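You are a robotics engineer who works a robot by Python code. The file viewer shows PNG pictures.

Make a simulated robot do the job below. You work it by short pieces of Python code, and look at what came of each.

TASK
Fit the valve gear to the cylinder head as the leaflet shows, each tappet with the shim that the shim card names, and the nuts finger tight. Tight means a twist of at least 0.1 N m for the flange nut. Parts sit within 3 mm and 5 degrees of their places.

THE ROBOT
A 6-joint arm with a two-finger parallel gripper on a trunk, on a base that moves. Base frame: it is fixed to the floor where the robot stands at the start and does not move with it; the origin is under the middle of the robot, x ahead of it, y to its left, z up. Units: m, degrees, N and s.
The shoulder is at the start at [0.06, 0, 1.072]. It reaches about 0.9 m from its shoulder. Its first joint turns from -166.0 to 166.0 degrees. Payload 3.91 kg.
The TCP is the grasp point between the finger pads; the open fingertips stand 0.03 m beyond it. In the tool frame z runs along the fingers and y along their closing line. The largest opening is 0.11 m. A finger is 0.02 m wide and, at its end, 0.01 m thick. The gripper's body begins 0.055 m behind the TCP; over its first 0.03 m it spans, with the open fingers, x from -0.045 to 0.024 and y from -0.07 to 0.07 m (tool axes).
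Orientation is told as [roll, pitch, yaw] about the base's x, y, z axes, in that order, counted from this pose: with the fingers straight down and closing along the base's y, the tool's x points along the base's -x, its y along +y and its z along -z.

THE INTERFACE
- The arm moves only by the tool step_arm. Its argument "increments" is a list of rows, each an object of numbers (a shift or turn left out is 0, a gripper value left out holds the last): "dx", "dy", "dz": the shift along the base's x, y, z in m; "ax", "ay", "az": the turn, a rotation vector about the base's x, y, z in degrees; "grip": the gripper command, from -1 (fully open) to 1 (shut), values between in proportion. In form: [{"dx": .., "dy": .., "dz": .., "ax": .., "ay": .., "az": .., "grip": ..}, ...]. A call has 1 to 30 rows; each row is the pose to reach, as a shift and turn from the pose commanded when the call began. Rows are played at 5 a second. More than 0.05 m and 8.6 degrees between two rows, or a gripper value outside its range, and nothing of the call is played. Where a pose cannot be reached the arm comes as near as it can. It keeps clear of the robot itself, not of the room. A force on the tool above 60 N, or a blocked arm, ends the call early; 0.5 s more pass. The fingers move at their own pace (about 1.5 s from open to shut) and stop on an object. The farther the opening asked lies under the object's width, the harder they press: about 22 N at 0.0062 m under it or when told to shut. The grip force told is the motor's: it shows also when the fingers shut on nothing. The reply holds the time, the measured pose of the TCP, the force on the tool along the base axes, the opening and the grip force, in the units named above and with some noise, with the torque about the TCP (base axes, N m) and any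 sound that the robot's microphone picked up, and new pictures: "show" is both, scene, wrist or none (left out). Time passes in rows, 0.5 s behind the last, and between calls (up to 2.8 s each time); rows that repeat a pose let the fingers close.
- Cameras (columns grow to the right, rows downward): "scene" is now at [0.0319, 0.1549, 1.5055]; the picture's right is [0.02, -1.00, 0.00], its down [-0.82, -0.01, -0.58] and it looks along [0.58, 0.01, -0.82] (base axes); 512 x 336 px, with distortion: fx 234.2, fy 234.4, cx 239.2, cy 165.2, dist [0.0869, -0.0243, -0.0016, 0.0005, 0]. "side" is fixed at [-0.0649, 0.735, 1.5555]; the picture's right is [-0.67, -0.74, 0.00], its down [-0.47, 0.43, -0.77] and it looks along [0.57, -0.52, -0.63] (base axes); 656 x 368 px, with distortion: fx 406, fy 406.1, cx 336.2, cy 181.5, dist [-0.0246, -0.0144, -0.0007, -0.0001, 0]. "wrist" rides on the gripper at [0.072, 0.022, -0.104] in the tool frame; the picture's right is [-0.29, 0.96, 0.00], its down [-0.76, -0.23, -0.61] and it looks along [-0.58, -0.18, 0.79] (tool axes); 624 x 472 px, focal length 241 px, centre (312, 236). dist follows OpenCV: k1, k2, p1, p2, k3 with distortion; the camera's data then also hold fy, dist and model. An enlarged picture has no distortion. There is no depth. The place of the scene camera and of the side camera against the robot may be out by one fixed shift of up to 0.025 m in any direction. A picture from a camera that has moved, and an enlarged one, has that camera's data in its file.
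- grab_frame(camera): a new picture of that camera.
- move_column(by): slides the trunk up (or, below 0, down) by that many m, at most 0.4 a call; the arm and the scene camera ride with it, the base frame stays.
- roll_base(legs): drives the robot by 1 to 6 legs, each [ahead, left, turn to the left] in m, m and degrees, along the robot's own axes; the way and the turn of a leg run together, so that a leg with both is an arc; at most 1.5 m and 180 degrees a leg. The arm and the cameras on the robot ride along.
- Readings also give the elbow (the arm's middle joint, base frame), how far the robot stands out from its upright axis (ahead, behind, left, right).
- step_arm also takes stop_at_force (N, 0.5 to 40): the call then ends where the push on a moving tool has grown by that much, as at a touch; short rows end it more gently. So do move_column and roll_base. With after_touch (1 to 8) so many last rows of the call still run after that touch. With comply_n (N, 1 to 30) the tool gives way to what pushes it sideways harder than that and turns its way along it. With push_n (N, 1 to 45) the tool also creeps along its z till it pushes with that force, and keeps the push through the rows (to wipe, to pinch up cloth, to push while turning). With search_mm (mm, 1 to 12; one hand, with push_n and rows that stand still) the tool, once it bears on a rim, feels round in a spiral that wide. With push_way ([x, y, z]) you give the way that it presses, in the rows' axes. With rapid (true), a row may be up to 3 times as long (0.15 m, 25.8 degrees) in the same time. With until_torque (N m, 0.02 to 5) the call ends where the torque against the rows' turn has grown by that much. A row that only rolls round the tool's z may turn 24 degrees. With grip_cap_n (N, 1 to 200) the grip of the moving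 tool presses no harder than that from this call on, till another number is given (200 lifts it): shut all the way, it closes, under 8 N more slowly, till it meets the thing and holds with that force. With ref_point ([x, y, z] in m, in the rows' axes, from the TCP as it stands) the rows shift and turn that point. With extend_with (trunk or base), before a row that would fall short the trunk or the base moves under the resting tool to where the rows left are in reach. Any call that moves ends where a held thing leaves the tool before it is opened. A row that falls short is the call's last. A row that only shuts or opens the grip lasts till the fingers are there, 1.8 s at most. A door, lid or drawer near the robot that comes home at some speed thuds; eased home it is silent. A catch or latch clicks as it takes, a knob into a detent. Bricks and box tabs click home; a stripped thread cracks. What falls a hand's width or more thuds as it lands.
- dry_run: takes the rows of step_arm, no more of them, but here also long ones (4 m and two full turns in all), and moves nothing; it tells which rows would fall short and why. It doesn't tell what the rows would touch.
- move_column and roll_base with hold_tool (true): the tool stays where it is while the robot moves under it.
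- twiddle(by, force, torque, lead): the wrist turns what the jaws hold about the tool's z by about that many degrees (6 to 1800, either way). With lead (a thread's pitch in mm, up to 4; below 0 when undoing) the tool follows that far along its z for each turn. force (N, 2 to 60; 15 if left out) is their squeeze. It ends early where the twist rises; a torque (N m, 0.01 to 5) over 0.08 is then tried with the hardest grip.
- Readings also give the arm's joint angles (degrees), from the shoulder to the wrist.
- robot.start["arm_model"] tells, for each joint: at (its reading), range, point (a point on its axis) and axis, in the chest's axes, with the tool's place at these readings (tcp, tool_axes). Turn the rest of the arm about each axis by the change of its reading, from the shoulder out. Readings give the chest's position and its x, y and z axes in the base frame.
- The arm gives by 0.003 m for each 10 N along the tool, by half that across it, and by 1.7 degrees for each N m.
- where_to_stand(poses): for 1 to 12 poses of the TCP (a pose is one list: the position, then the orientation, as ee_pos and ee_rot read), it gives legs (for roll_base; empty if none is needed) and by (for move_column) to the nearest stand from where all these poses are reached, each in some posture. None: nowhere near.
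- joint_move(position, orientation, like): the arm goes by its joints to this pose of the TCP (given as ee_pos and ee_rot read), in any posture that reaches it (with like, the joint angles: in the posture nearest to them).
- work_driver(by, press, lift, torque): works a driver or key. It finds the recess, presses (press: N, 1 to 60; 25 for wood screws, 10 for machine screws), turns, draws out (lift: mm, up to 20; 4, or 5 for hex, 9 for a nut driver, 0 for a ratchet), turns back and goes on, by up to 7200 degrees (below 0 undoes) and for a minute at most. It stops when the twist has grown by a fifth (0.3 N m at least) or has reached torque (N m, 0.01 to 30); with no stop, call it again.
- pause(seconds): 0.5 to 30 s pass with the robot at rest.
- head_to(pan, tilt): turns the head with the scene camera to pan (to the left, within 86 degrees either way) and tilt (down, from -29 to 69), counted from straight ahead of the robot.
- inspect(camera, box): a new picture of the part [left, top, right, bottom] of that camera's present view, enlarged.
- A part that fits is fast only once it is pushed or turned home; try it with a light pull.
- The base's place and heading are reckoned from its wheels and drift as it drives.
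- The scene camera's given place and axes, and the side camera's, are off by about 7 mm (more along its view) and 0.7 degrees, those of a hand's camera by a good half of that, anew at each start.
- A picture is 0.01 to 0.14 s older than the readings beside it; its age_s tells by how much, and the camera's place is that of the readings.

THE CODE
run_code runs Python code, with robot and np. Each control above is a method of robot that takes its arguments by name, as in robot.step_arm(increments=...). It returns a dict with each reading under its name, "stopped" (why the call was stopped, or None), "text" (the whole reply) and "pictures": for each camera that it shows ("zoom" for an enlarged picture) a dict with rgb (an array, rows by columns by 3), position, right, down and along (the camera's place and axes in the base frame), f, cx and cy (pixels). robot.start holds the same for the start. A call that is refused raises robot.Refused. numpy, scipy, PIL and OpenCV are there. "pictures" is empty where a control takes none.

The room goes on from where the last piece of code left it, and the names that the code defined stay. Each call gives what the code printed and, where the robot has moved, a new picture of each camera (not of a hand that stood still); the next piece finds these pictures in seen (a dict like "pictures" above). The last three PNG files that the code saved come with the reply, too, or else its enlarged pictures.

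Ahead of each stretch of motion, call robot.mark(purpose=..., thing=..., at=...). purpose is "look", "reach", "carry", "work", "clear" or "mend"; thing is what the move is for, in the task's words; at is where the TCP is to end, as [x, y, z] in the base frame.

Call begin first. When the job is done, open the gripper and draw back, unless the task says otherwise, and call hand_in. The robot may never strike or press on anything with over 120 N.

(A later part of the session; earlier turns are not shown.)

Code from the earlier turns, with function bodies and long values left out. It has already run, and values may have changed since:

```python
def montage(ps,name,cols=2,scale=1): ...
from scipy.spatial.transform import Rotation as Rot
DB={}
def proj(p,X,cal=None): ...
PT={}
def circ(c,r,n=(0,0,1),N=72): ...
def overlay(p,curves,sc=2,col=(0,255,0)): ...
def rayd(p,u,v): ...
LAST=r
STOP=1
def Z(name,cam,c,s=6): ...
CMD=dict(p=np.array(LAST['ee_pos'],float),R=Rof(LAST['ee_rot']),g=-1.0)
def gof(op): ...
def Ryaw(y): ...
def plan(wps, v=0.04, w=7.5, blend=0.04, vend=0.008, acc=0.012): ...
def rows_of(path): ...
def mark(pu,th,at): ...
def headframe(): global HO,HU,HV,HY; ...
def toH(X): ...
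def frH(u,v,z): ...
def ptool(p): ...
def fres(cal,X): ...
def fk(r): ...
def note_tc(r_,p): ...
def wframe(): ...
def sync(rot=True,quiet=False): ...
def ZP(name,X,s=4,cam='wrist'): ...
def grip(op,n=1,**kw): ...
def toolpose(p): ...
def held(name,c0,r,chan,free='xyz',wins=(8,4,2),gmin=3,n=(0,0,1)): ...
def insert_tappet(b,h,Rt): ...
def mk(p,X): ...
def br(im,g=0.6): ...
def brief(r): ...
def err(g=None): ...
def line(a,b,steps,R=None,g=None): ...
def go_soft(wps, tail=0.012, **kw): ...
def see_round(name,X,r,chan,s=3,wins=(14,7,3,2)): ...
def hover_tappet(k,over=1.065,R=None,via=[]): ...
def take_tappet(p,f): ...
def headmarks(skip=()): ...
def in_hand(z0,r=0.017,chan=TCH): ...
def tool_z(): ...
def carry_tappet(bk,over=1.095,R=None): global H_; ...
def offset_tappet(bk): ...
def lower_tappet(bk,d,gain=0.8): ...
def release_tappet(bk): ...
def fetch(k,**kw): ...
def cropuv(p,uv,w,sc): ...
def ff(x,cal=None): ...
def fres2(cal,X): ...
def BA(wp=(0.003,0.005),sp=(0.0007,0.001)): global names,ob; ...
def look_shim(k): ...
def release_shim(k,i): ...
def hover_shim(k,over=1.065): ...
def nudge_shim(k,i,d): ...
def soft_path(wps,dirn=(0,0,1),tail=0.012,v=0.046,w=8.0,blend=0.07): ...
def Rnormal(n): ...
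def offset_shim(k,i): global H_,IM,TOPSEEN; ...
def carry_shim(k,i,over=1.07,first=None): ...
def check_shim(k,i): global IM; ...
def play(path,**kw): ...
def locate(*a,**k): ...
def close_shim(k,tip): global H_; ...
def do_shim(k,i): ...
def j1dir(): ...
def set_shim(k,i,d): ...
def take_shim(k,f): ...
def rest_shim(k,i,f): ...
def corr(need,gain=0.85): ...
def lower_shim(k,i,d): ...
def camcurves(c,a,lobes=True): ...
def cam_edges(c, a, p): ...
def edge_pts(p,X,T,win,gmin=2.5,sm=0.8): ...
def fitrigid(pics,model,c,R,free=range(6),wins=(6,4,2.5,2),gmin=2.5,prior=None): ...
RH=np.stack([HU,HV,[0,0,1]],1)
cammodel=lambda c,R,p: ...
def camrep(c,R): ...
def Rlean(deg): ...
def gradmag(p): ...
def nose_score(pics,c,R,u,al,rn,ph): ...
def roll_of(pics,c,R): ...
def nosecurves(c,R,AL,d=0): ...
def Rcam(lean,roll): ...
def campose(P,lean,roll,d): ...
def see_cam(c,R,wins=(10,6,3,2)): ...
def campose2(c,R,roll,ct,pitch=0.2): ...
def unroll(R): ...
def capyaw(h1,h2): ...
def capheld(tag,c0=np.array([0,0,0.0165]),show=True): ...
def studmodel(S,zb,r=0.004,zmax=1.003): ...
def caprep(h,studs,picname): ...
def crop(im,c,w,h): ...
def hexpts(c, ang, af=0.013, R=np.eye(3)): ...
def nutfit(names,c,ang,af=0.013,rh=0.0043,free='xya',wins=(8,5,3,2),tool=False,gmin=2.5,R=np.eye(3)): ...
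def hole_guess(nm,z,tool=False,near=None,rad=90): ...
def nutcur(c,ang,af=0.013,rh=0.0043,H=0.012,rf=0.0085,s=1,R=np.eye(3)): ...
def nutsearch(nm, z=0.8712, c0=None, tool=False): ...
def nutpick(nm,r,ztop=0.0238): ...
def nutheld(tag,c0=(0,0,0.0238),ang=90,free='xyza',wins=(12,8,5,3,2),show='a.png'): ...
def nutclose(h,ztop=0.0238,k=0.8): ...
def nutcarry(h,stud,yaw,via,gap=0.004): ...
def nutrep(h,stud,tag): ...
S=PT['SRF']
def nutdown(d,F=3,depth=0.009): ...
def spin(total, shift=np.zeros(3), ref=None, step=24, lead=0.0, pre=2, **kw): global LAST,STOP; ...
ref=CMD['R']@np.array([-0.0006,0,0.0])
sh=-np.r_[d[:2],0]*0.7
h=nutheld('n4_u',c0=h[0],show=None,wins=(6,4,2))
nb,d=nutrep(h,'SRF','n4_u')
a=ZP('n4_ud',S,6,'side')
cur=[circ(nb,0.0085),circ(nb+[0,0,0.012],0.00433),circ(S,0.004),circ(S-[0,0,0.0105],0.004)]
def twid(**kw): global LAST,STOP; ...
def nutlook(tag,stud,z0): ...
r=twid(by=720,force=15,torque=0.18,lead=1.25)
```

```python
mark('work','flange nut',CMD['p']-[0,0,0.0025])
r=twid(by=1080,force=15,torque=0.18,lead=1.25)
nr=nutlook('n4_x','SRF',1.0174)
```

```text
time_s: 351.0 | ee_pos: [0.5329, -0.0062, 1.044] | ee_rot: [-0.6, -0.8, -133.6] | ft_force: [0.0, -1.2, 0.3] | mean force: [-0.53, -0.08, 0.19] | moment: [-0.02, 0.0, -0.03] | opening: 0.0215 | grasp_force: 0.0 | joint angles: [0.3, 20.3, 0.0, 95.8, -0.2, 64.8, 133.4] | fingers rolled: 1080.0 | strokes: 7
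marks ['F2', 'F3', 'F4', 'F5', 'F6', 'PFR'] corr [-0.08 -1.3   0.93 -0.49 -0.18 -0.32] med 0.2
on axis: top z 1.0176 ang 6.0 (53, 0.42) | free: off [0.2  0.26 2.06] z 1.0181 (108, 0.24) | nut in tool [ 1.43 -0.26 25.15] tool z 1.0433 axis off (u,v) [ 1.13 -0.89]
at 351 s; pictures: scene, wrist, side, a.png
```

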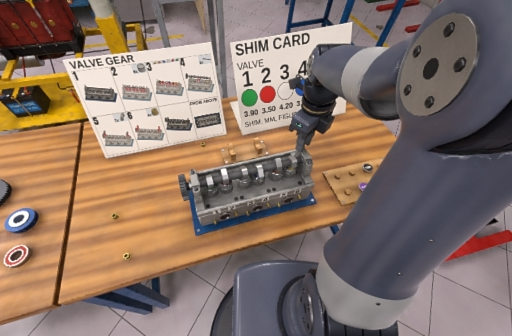

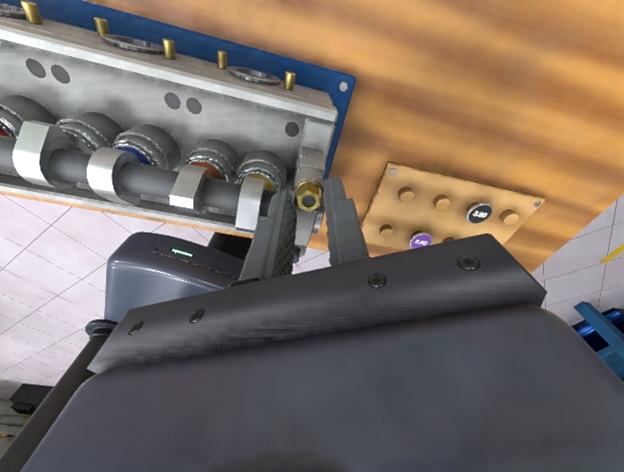

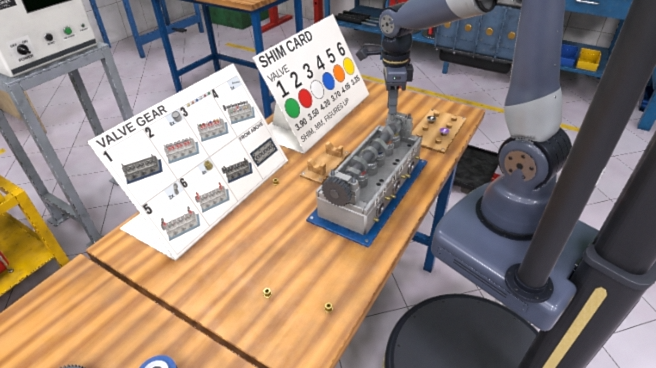

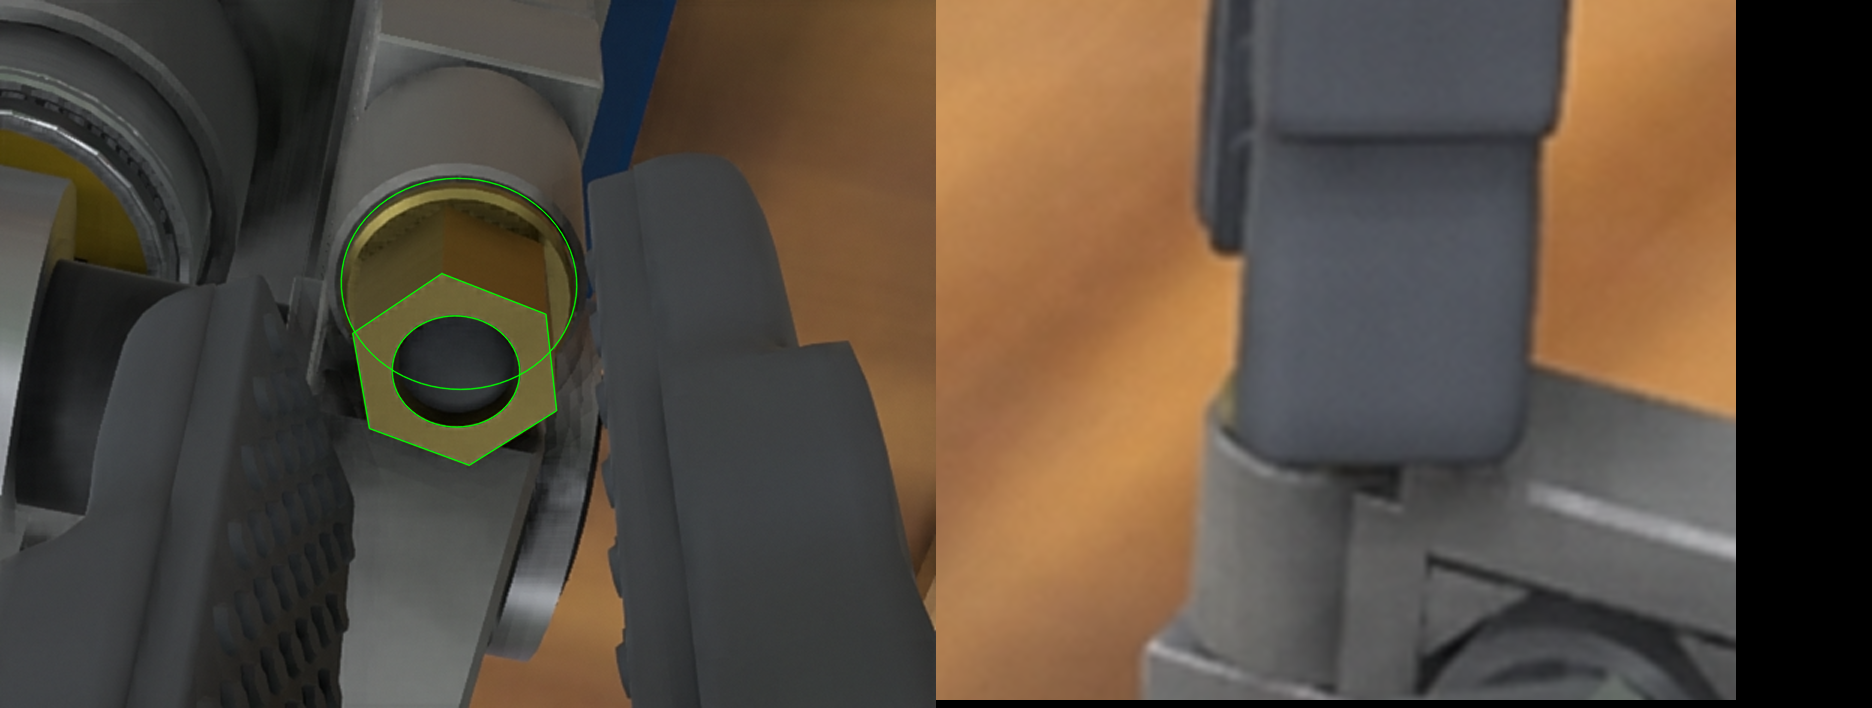

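```python
print(LAST['text']); g=robot.grab_frame(camera='wrist'); print([k for k in g], g['text'][:400])
a=ZP('n4_xs',PT['SRF']-[0,0,0.005],6,'scene'); b=ZP('n4_xw',PT['SRF']-[0,0,0.012],6)
montage([br(b['rgb'],0.7) if False else b, crop(overlay(a,[],5),(proj(a,S-[0,0,0.005])+.5)*5,312,236)],'a.png',2,1.5)
```

```text
time_s: 351.0
ee_pos: [0.5329, -0.0062, 1.044]
ee_rot: [-0.6, -0.8, -133.6]
ft_force: [0.0, -1.2, 0.3]
mean force: [-0.53, -0.08, 0.19]
moment: [-0.02, 0.0, -0.03]
opening: 0.0215
grasp_force: 0.0
joint angles: [0.3, 20.3, 0.0, 95.8, -0.2, 64.8, 133.4]
elbow: [0.2442, -0.0062, 1.4249]
trunk travel left (down, up): [-0.512, 0.078]
robot x, y, heading: [0.0887, -0.004, 0.3]
stands out: [0.537, 0.296, 0.296, 0.296]
chest position: [0.0893, -0.0033, 1.072]
chest axes: [[1.0, 0.0, -0.0005], [0.0, 1.0, -0.0004], [0.0005, 0.0004, 1.0]]
head pan, tilt: [1.0, 54.6]
fingers rolled: 1080.0
strokes: 7
['stopped', 'text', 'taken', 'pictures'] taken
at 351 s; pictures: a.png
```

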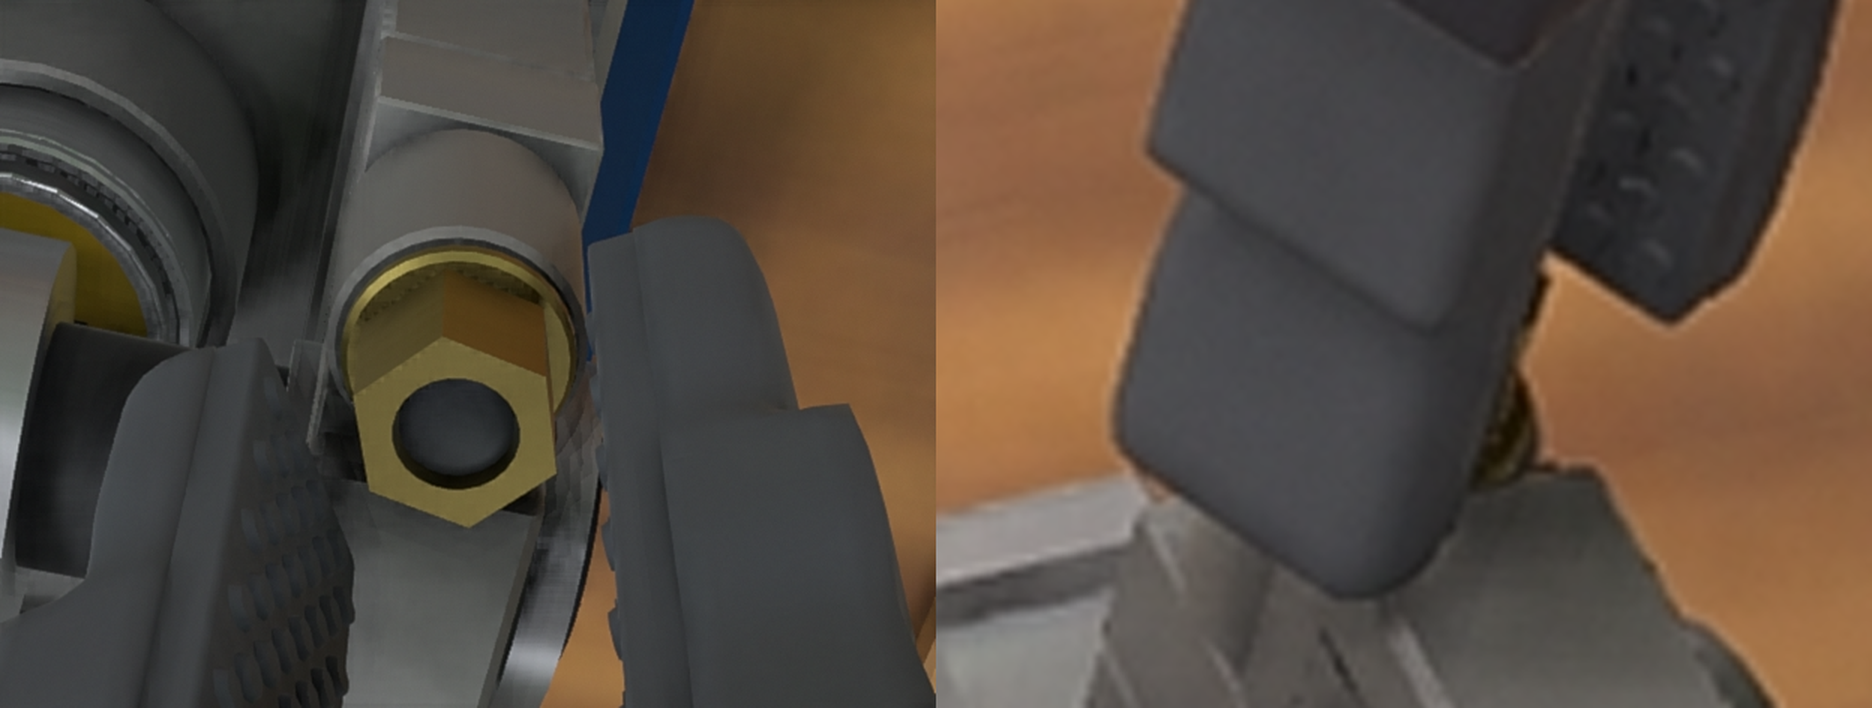

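```python
tp,tR=toolpose(DB['n4_x']); ya=np.degrees(np.arctan2(tR[1,1],tR[0,1])); da=(nr[1]-ya)%60; print(da)
# true commanded pose is unknown after twiddle: use relative steps from what the picture shows
e=nr[0]-(tp+tR@[0,0,0.0238]); print('shift',e)
CMD['p']=tp.copy(); CMD['R']=tR.copy()
Rn=Ryaw(ya+da-90); pn=nr[0]+[0,0,0.0238]
mark('work','flange nut',pn)
path=plan([(pn,Rn,0.021)],w=8.4,acc=0.03,vend=0.04)
play(path); 
nr=nutlook('n4_y','SRF',1.0178); print(err())
```

```text
49.682216130170914
shift [ 0.0008  0.0012 -0.0014]
t 352.9 pos [0.5328, -0.0051, 1.0413] rot [0.0, 0.2, -83.9] F [0.3, -0.3, -0.7] M [0.02, -0.04, -0.04] op 0.0215 gf 0.0 | cmd [ 0.5334 -0.0052  1.0419]
marks ['F5', 'F6', 'N4', 'N5', 'PFR'] corr [ 0.6  -1.08  0.31  0.08 -0.42 -0.19] med 0.46
on axis: top z 1.0177 ang 3.8 (76, 0.76) | free: off [-0.16  0.33  2.16] z 1.0182 (106, 0.23) | nut in tool [-0.06 -0.5  23.41] tool z 1.0417 axis off (u,v) [-0.13  0.84]
(array([ 0.0004,  0.0005, -0.0003]), array([ 0.028 , -0.1003,  0.1733]))
at 353 s; pictures: scene, wrist, side, a.png
```

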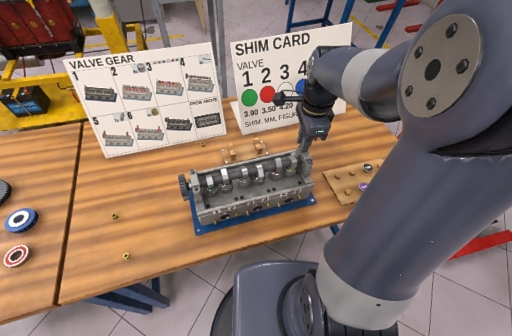

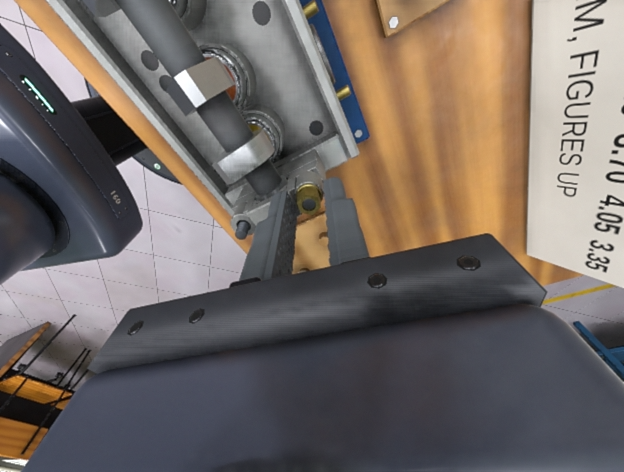

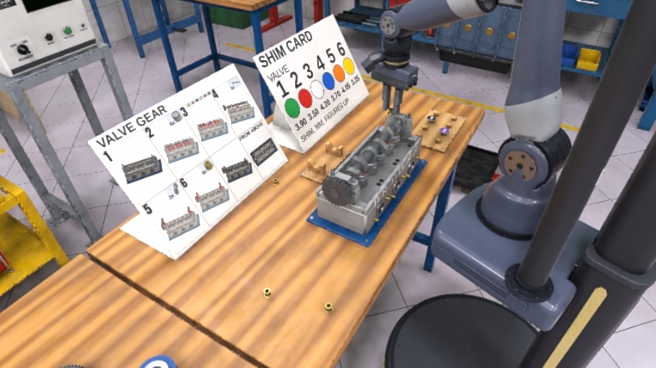

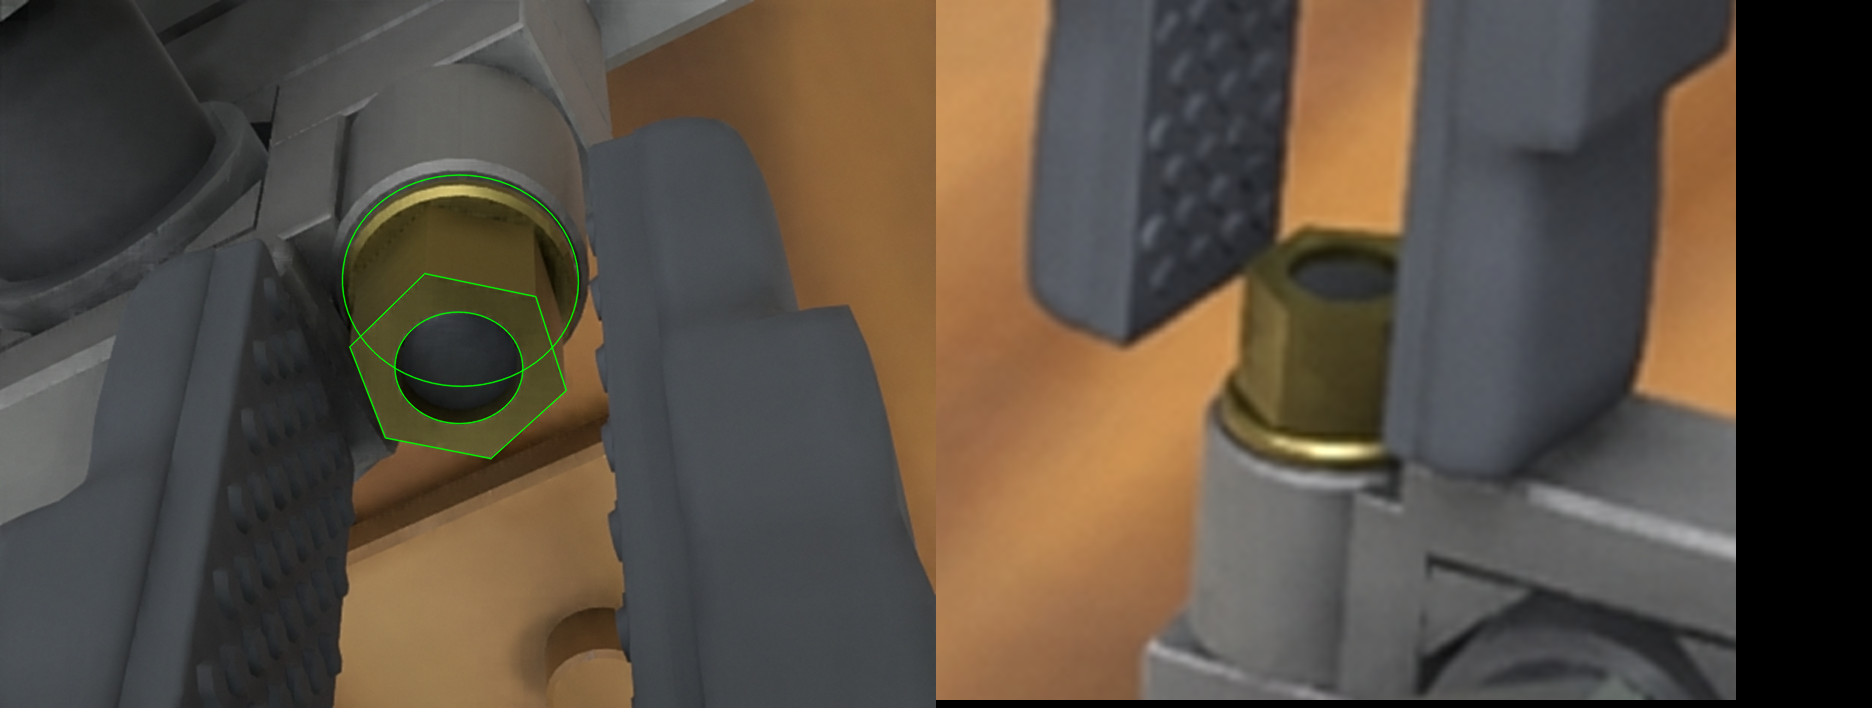

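```python
CMD['p']=CMD['p']-HV*0.0003
r=play([(CMD['p'].copy(),CMD['R'],1.0)],grip_cap_n=200)
r=spin(20,step=2,pre=0,until_torque=0.15)
print(r['text'][:500])
h=nutheld('n4_z',c0=(0,0,0.0235),ang=90,show='a.png',wins=(10,6,4,2))
```

```text
t 353.4 pos [0.5317, -0.0042, 1.0443] rot [-0.1, 0.1, -83.8] F [-2.0, -0.6, -0.9] M [-0.01, 0.06, 0.0] op 0.0123 gf 21.9 | cmd [ 0.5332 -0.0053  1.0419]
   > mean force: [-1.23, -0.35, -0.06]
t 354.5 pos [0.5317, -0.0043, 1.0442] rot [0.0, 0.0, -87.2] F [-1.8, -1.6, 0.9] M [-0.04, 0.09, 0.03] op 0.0123 gf 22.3 | cmd [ 0.5332 -0.0053  1.0419]
   > stopped in row 3: the torque grew by the amount asked; the commanded pose is now the measured one
time_s: 354.5
ee_pos: [0.5317, -0.0043, 1.0442]
ee_rot: [0.0, 0.0, -87.2]
ft_force: [-1.8, -1.6, 0.9]
moment: [-0.04, 0.09, 0.03]
opening: 0.0123
grasp_force: 22.3
joint angles: [0.1, 20.0, 0.0, 96.5, -0.1, 63.5, 87.1]
elbow: [0.244, -0.0061, 1.4261]
joints allow a turn about the tool's z of: [80.0, -260.0]
trunk travel left (down, up): [-0.512, 0.078]
robot x, y, heading: [0.0887, -0.004, 0.3]
stands out: [0.501, 0.296, 0.296, 0.296]
chest position: [0.0891, -0.0034, 1.072]
chest axes: [[1.0, -
nut in tool [-0.43 -0.04 24.18] ang 87.8 (84, 0.26)
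at 354 s; pictures: scene, wrist, side, a.png
```

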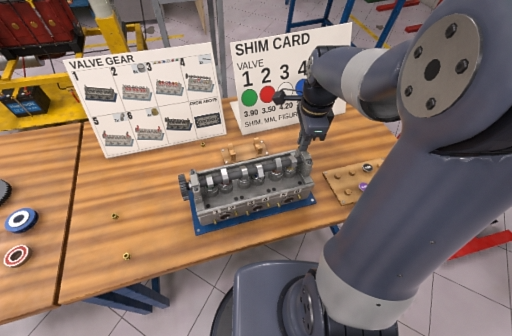

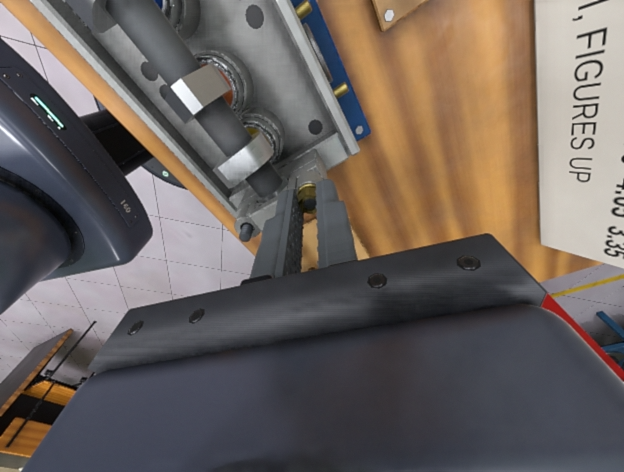

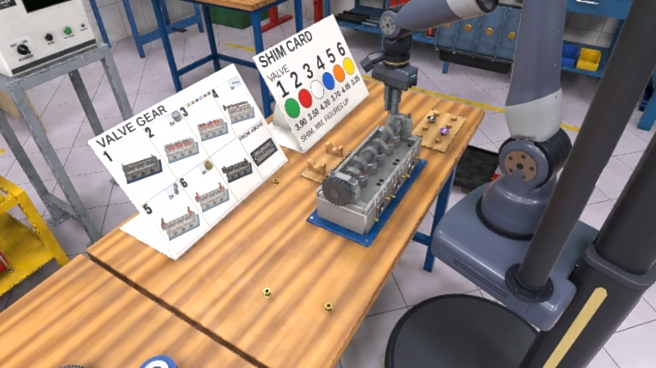

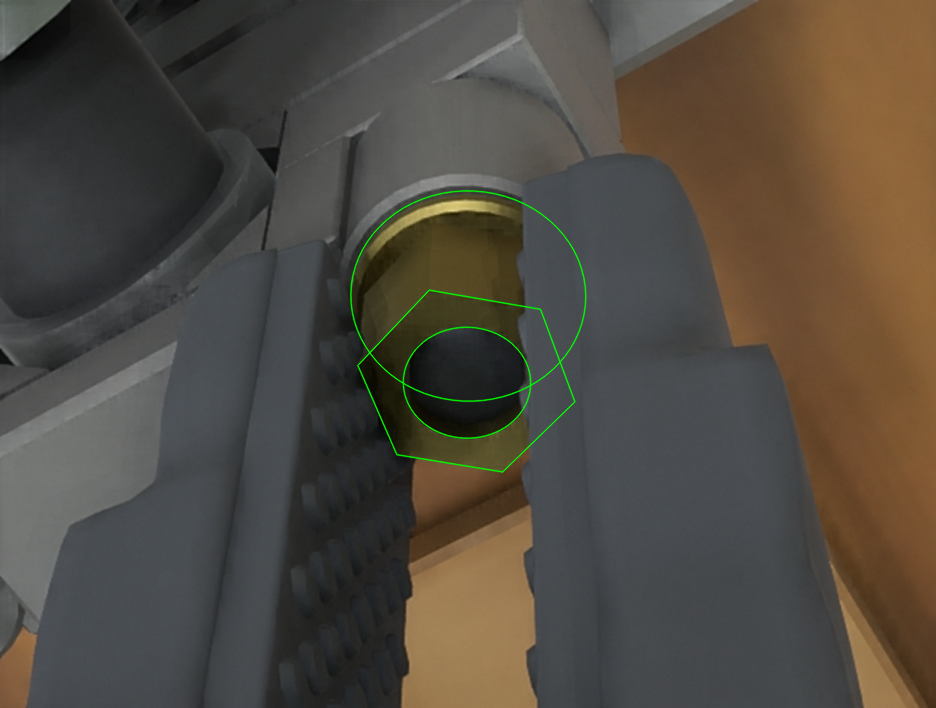

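```python
r=spin(4.5,step=1.5,pre=0)
print(r['text'][:260])
h=nutheld('n4_z2',c0=h[0],ang=h[1],show='a.png',wins=(6,4,2))
tp,tR=toolpose(DB['n4_z2']); print('nut angle in base',(np.degrees(np.arctan2(*(tR@[np.cos(np.radians(h[1])),np.sin(np.radians(h[1])),0])[[1,0]])))%60,'was',nr[1]%60)
```

```text
t 355.3 pos [0.5319, -0.0043, 1.0442] rot [-0.2, -0.2, -91.0] F [-1.5, 1.0, 1.3] M [0.0, 0.0, 0.19] op 0.0124 gf 21.9 | cmd [ 0.5332 -0.0053  1.0419]
time_s: 355.3
ee_pos: [0.5319, -0.0043, 1.0442]
ee_rot: [-0.2, -0.2, -91.0]
ft_force: [-1.5, 1.0, 1.3]
moment: [0.0, 0.0, 0.19]
opening: 0.0124
grasp_force: 21.9
joint angles: [0.1, 20.1, 0.0, 96.4, -0.1, 63.7, 91.0]
elbow: [0.2464, -0.0045, 1.4252]
joints all
nut in tool [-0.52 -0.1  24.38] ang 86.9 (87, 0.24)
nut angle in base 2.1862382395749345 was 6.327074057543754
at 355 s; pictures: scene, wrist, side, a.png
```

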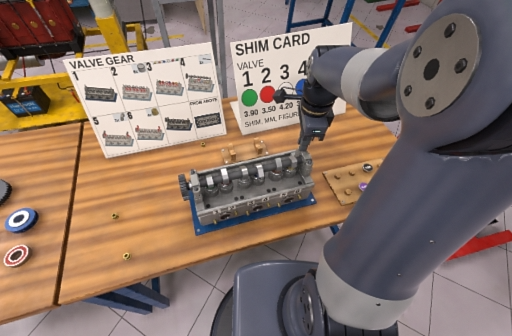

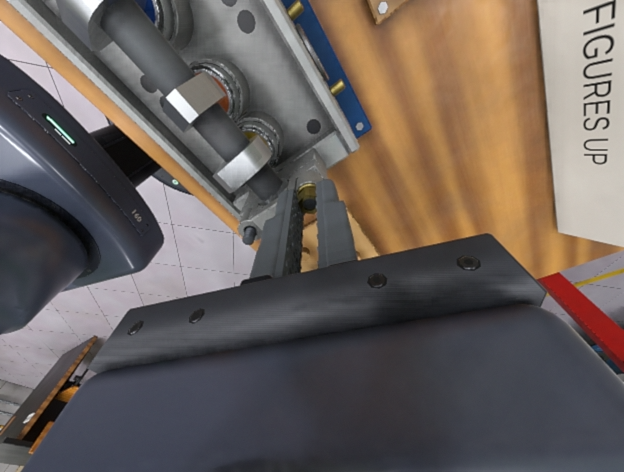

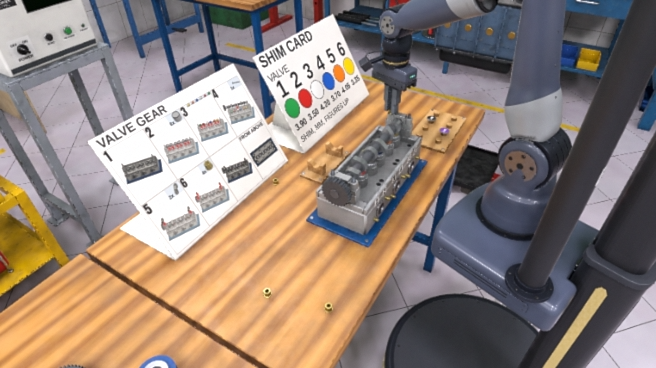

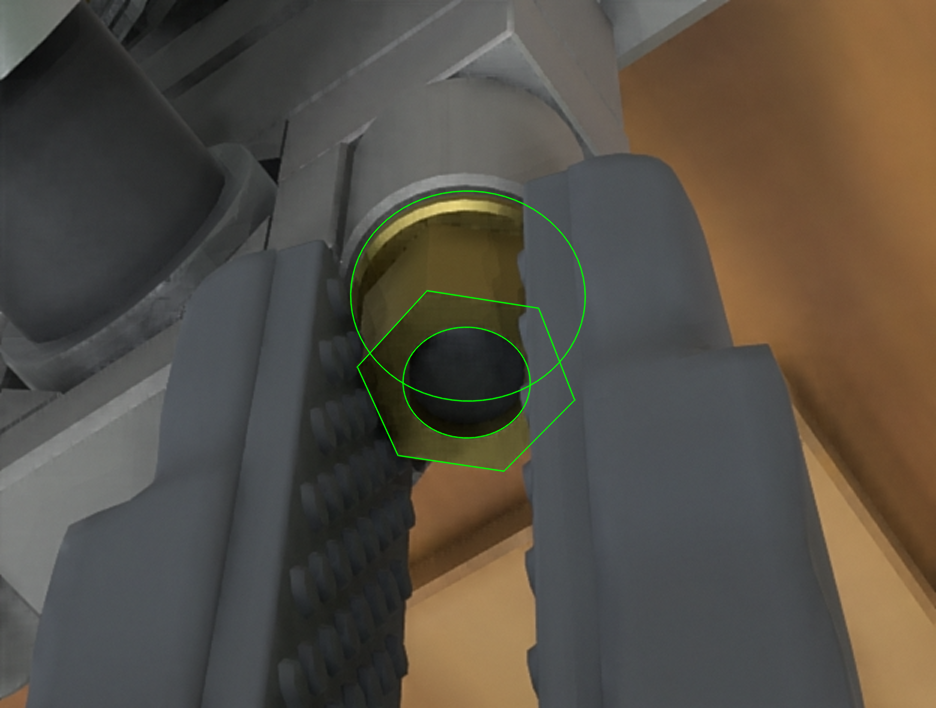

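```python
def yawof(R): return float(np.degrees(np.arctan2(R[1,1],R[0,1]))-90)
def resync():
    nms=locate('L%d'%STOP,headmarks()); tp,tR=toolpose(wframe()); print('resync',np.round((tp-CMD['p'])*1000,1),round((yawof(tR)-yawof(CMD['R'])+180)%360-180,1)); return tp,tR
def tonut(key,yaw,via,op0=0.021):
    N=PT[key]; p0=CMD['p'].copy()
    path=plan([(p0+[0,0,0.035],None,None)]+via+[(np.r_[N[:2],0.965],Ryaw(yaw),0.028),(np.r_[N[:2],0.913],None,None)],v=0.045,w=8.2,blend=0.03,vend=0.008,acc=0.009)
    for p,R,g in path: print(np.round(toH(p+R@[0,0,.03]),3),round(yawof(R)%360),end=' | ')
    t=robot.dry_run(increments=rows_of(path))['text'][:200]; print(len(path),t); assert t.startswith('every')
    mark('reach','flange nut',np.r_[N[:2],0.895]); play(path); print(err())
    nm=key+'_h'; ZP(nm,N,6); r=nutsearch(nm,c0=N); r2=nutfit([nm],r[0],r[1],rh=0.00433,free='xyza',wins=(3,2)); print(r2)
    montage([overlay(DB[nm],nutcur(*r2[:4]),1.5)],'a.png',1); return nm,r2
mark('clear','flange nut',CMD['p']+[0,0,0.035])
grip(0.021)
tp,tR=resync(); CMD['p']=tp; CMD['R']=tR
nm,r2=tonut('nut3',29,[(frH(0.02,0.14,1.05),Ryaw(-15),0.028),(frH(-0.085,0.215,0.995),Ryaw(29),None)])
```

```text
t 355.9 pos [0.5318, -0.0046, 1.0445] rot [0.2, -0.2, -91.6] F [-1.3, -1.0, 0.3] M [0.02, 0.0, 0.0] op 0.0214 gf 0.1 | cmd [ 0.5332 -0.0053  1.0419]
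   > mean force: [-0.34, 0.21, 0.3]
marks ['F5', 'F6', 'N4', 'PFR'] corr [ 0.57 -0.47  0.63  0.02 -0.27  0.27] med 0.18
resync [0.3 0.2 0.4] 0.2
[0.152 0.026 1.02 ] 268 | [0.152 0.027 1.036] 269 | [0.148 0.03  1.046] 271 | [0.137 0.039 1.044] 277 | [0.124 0.05  1.042] 285 | [0.111 0.062 1.039] 292 | [0.097 0.074 1.036] 300 | [0.084 0.085 1.033] 308 | [0.07  0.097 1.03 ] 316 | [0.056 0.109 1.028] 324 | [0.043 0.12  1.025] 332 | [0.029 0.132 1.022] 340 | [0.014 0.144 1.016] 348 | [-0.005  0.158  1.007] 355 | [-0.024  0.171  0.997] 3 | [-0.043  0.185  0.987] 11 | [-0.061  0.198  0.978] 19 | [-0.076  0.209  0.97 ] 25 | [-0.091  0.221  0.956] 29 | [-0.102  0.231  0.936] 29 | [-0.105  0.234  0.917] 29 | [-0.105  0.234  0.901] 29 | [-0.105  0.234  0.889] 29 | [-0.105  0.234  0.883] 29 | 24 every row is in reach
t 361.7 pos [0.6573, 0.3012, 0.9125] rot [-0.3, 0.1, 29.0] F [-0.2, 0.0, 0.2] M [0.02, -0.03, 0.0] op 0.0283 gf 0.0 | cmd [0.6583 0.3012 0.913 ]
(array([-0.0002,  0.0013, -0.0021]), array([-0.2179, -0.0678,  0.0377]))
(array([0.6579, 0.3015, 0.8696]), np.float64(-0.8887508168292461), np.float64(0.013), np.float64(0.00433), (108, 0.2))
at 362 s; pictures: scene, wrist, side, a.png
```

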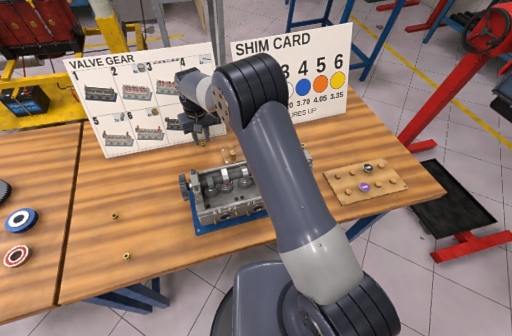

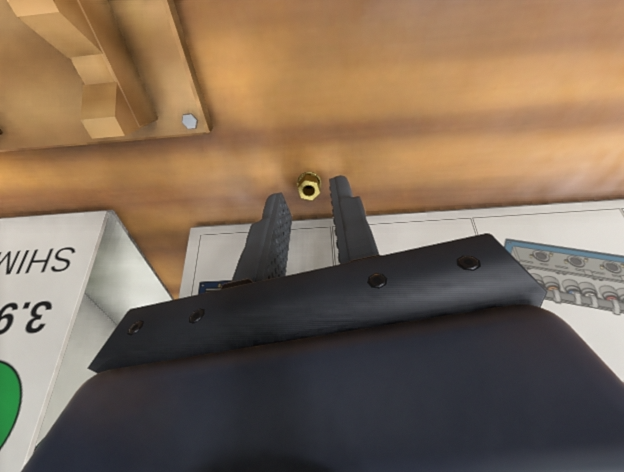

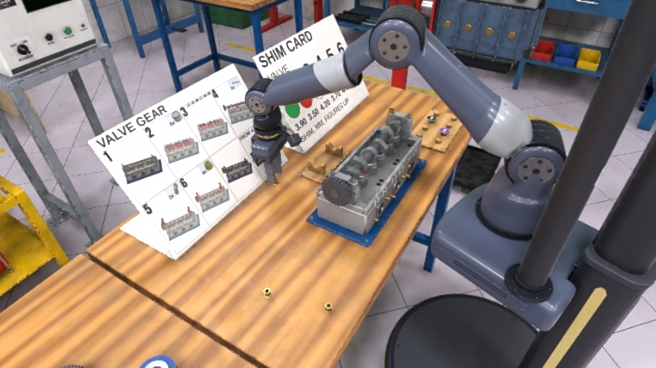

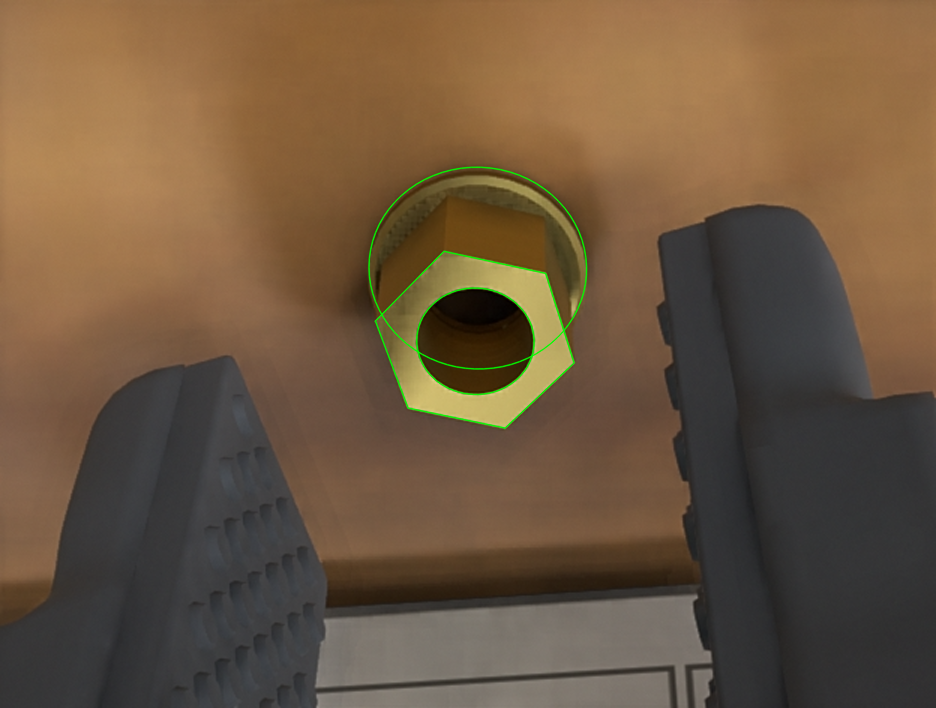

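```python
r=nutpick(nm,r2,ztop=0.0234)
if not r['stopped']:
    grip(0.0,1)
    h=nutheld('n3_g')
```

```text
nut in tool [ 0.57 -0.62 41.31]
flat err 0.07
t 363.1 pos [0.6577, 0.3003, 0.8959] rot [-0.3, 0.2, 29.0] F [0.0, 0.1, -0.8] M [0.0, -0.01, 0.03] op 0.0224 gf 0.0 | cmd [0.6581 0.3003 0.8951]
t 363.6 pos [0.6581, 0.3001, 0.8957] rot [-0.2, 0.3, 28.9] F [0.6, 0.6, 0.4] M [0.02, -0.02, 0.0] op 0.0122 gf 22.1 | cmd [0.6581 0.3003 0.8951]
   > mean force: [0.38, 0.46, 0.27]
nut in tool [-0.07  0.02 23.31] ang 89.9 (90, 0.25)
at 364 s; pictures: scene, wrist, side, a.png
```

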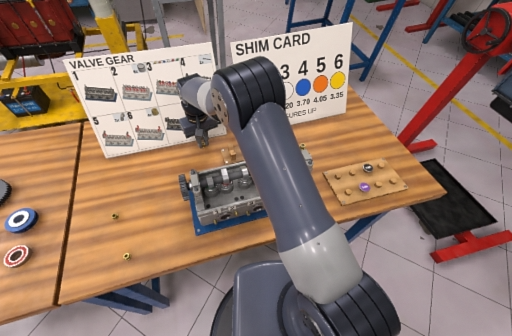

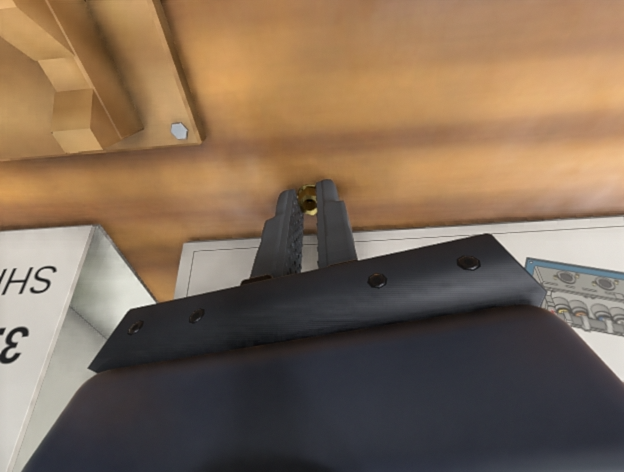

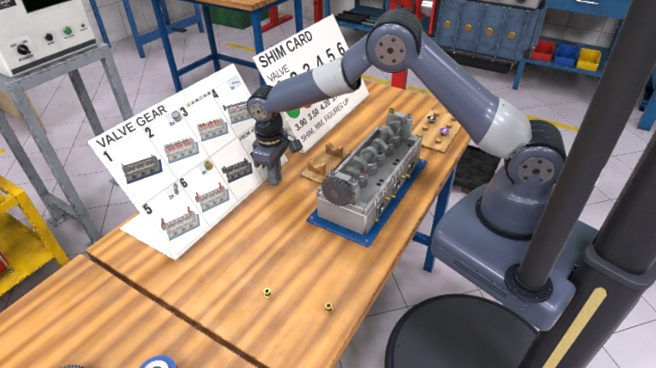

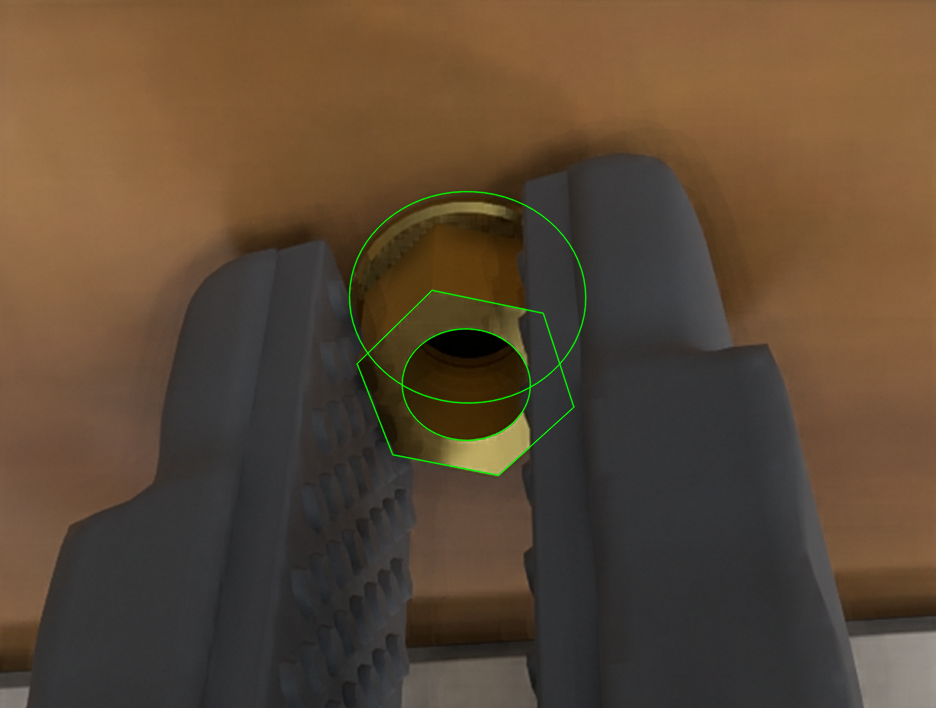

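```python
def nutshow(tag,nb,stud):
    S=PT[stud]; a=ZP(tag+'d',S,6,'side'); cur=[circ(nb,0.0083),circ(nb+[0,0,0.012],0.00433),circ(S,0.004),circ(S-[0,0,0.0105],0.004)]
    montage([overlay(DB[tag],cur,1.5),crop(overlay(a,cur,6),(proj(a,S)+.5)*6,350,350)],'a.png',2)
def nutmeas(tag,stud,h):
    locate('L%d'%STOP,headmarks()); print(err())
    h=nutheld(tag,c0=h[0],ang=h[1],show=None,wins=(6,4,2)); nb,d=nutrep(h,stud,tag); nutshow(tag,nb,stud); return h,nb,d
nutcarry(h,'SRN',147,[(frH(-0.01,0.135,1.078),Ryaw(68),None)],gap=0.003)
h,nb,d=nutmeas('n3_c','SRN',h); print(LAST['joint angles'])
```

```text
[-0.1043  0.234   0.8695] 29 | [-0.1042  0.2338  0.8905] 29 | [-0.0978  0.2271  0.9178] 32 | [-0.0795  0.2079  0.9448] 39 | [-0.06    0.1875  0.9723] 47 | [-0.0406  0.167   0.9997] 55 | [-0.0213  0.1469  1.0252] 63 | [-0.0033  0.1284  1.04  ] 71 | [0.0135 0.1116 1.0434] 80 | [0.03   0.0952 1.0439] 88 | [0.0465 0.0788 1.0444] 96 | [0.063  0.0625 1.0449] 104 | [0.0795 0.0461 1.0455] 112 | [0.0959 0.0298 1.046 ] 120 | [0.1123 0.0135 1.0465] 128 | [ 0.1269 -0.001   1.0469] 135 | [ 0.1389 -0.0129  1.0473] 141 | [ 0.1483 -0.0222  1.0476] 145 | [ 0.1519 -0.0258  1.0393] 147 | [ 0.152  -0.0258  1.0281] 147 | [ 0.152  -0.0258  1.0236] 147 | [ 0.152  -0.0258  1.0206] 147 | [ 0.152  -0.0258  1.0191] 147 | 23 every row is in reach
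t 369.1 pos [0.4839, -0.0214, 1.0548] rot [-0.1, 0.3, 146.7] F [0.3, 0.4, 0.6] M [0.02, -0.03, 0.0] op 0.0121 gf 21.8 | cmd [ 0.4835 -0.0201  1.0544]
marks ['F2', 'F3', 'F4', 'F5', 'PFR', 'PNR'] corr [ 0.43  1.19  0.98  0.34 -0.08 -0.78] med 0.2
(array([-0.0005,  0.0002,  0.0001]), array([-0.0905, -0.3255, -0.1768]))
nut in tool [ 0.11  0.06 23.08] ang 89.8 (82, 0.24)
nut foot - stud top (u,v,z mm) [-0.06 -0.13  3.28] tilt [0.18 0.29]
[2.8, 11.7, 0.0, 104.5, 0.0, 63.5, -149.4]
at 369 s; pictures: scene, wrist, side, a.png
```

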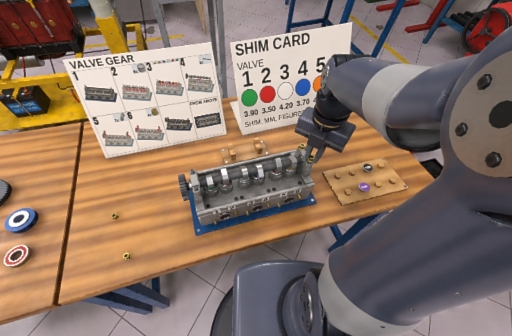

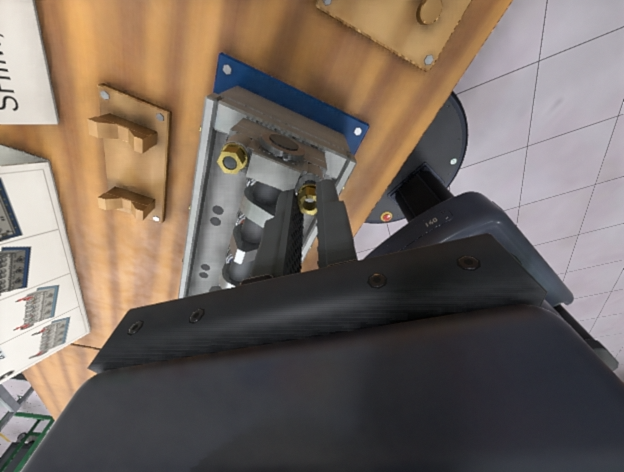

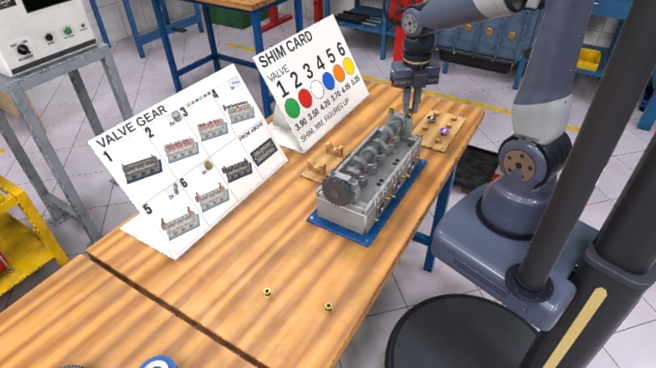

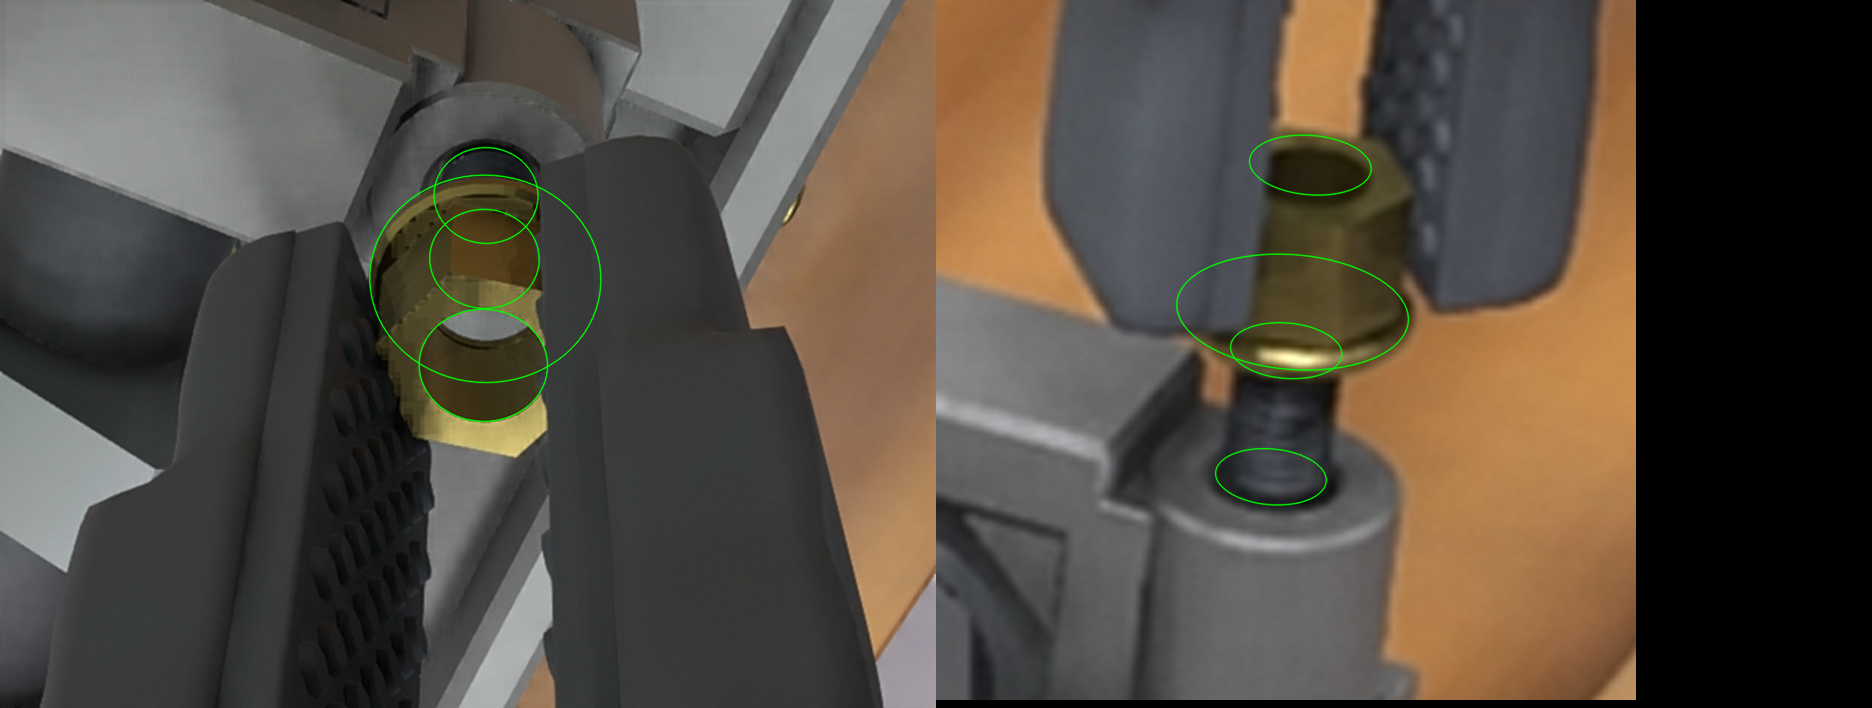

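```python
r=nutdown(d*[0,0,1],F=4,depth=0.0085)
h,nb,d=nutmeas('n3_t','SRN',h)
if d[2]<-0.0003 and np.hypot(*d[:2])<0.0008:
    mark('work','flange nut',CMD['p']-[0,0,0.005])
    r=spin(300,step=23.1,pre=1,push_n=4,until_torque=0.15)
    h,nb,d=nutmeas('n3_u','SRN',h); print(LAST['joint angles'])
```

```text
t 370.9 pos [0.4827, -0.0206, 1.0462] rot [-0.1, 0.3, 146.7] F [0.1, -1.4, 0.5] M [-0.02, -0.02, 0.02] op 0.0121 gf 22.2 | cmd [ 0.4835 -0.0201  1.0462]
   > stopped in row 6: the force on the tool changed by as much as was asked; the commanded pose now lies on the row's line, as far along as the tool got
marks ['F2', 'F3', 'F4', 'F5', 'PFR', 'PNR'] corr [-1.3  -1.16  0.43 -0.04 -0.24  1.42] med 0.2
(array([-0.0003, -0.0001,  0.0004]), array([-0.124 , -0.2712, -0.1809]))
nut in tool [ 0.24  0.03 23.59] ang 90.3 (89, 0.24)
nut foot - stud top (u,v,z mm) [ 0.38  0.02 -4.97] tilt [0.2  0.22]
t 374.6 pos [0.4824, -0.0208, 1.0454] rot [-0.2, 0.1, -153.4] F [1.0, -1.8, 3.7] M [-0.03, 0.01, 0.01] op 0.0121 gf 22.1 | cmd [ 0.4835 -0.0201  1.0454]
marks ['F2', 'F3', 'F4', 'F5', 'F6', 'N1', 'N2', 'N4', 'N5', 'PFR', 'PNR'] corr [ 0.64 -0.92 -0.24 -0.85 -0.89  2.03] med 0.31
(array([-0.0003, -0.0005,  0.0001]), array([ 0.2051, -0.0822, -0.2387]))
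nut in tool [ 0.11 -0.04 23.77] ang 90.1 (86, 0.23)
nut foot - stud top (u,v,z mm) [ 0.23 -0.14 -6.32] tilt [-0.17  0.14]
[3.0, 12.7, 0.0, 105.0, 0.2, 62.3, 150.3]
at 375 s; pictures: scene, wrist, side, a.png
```

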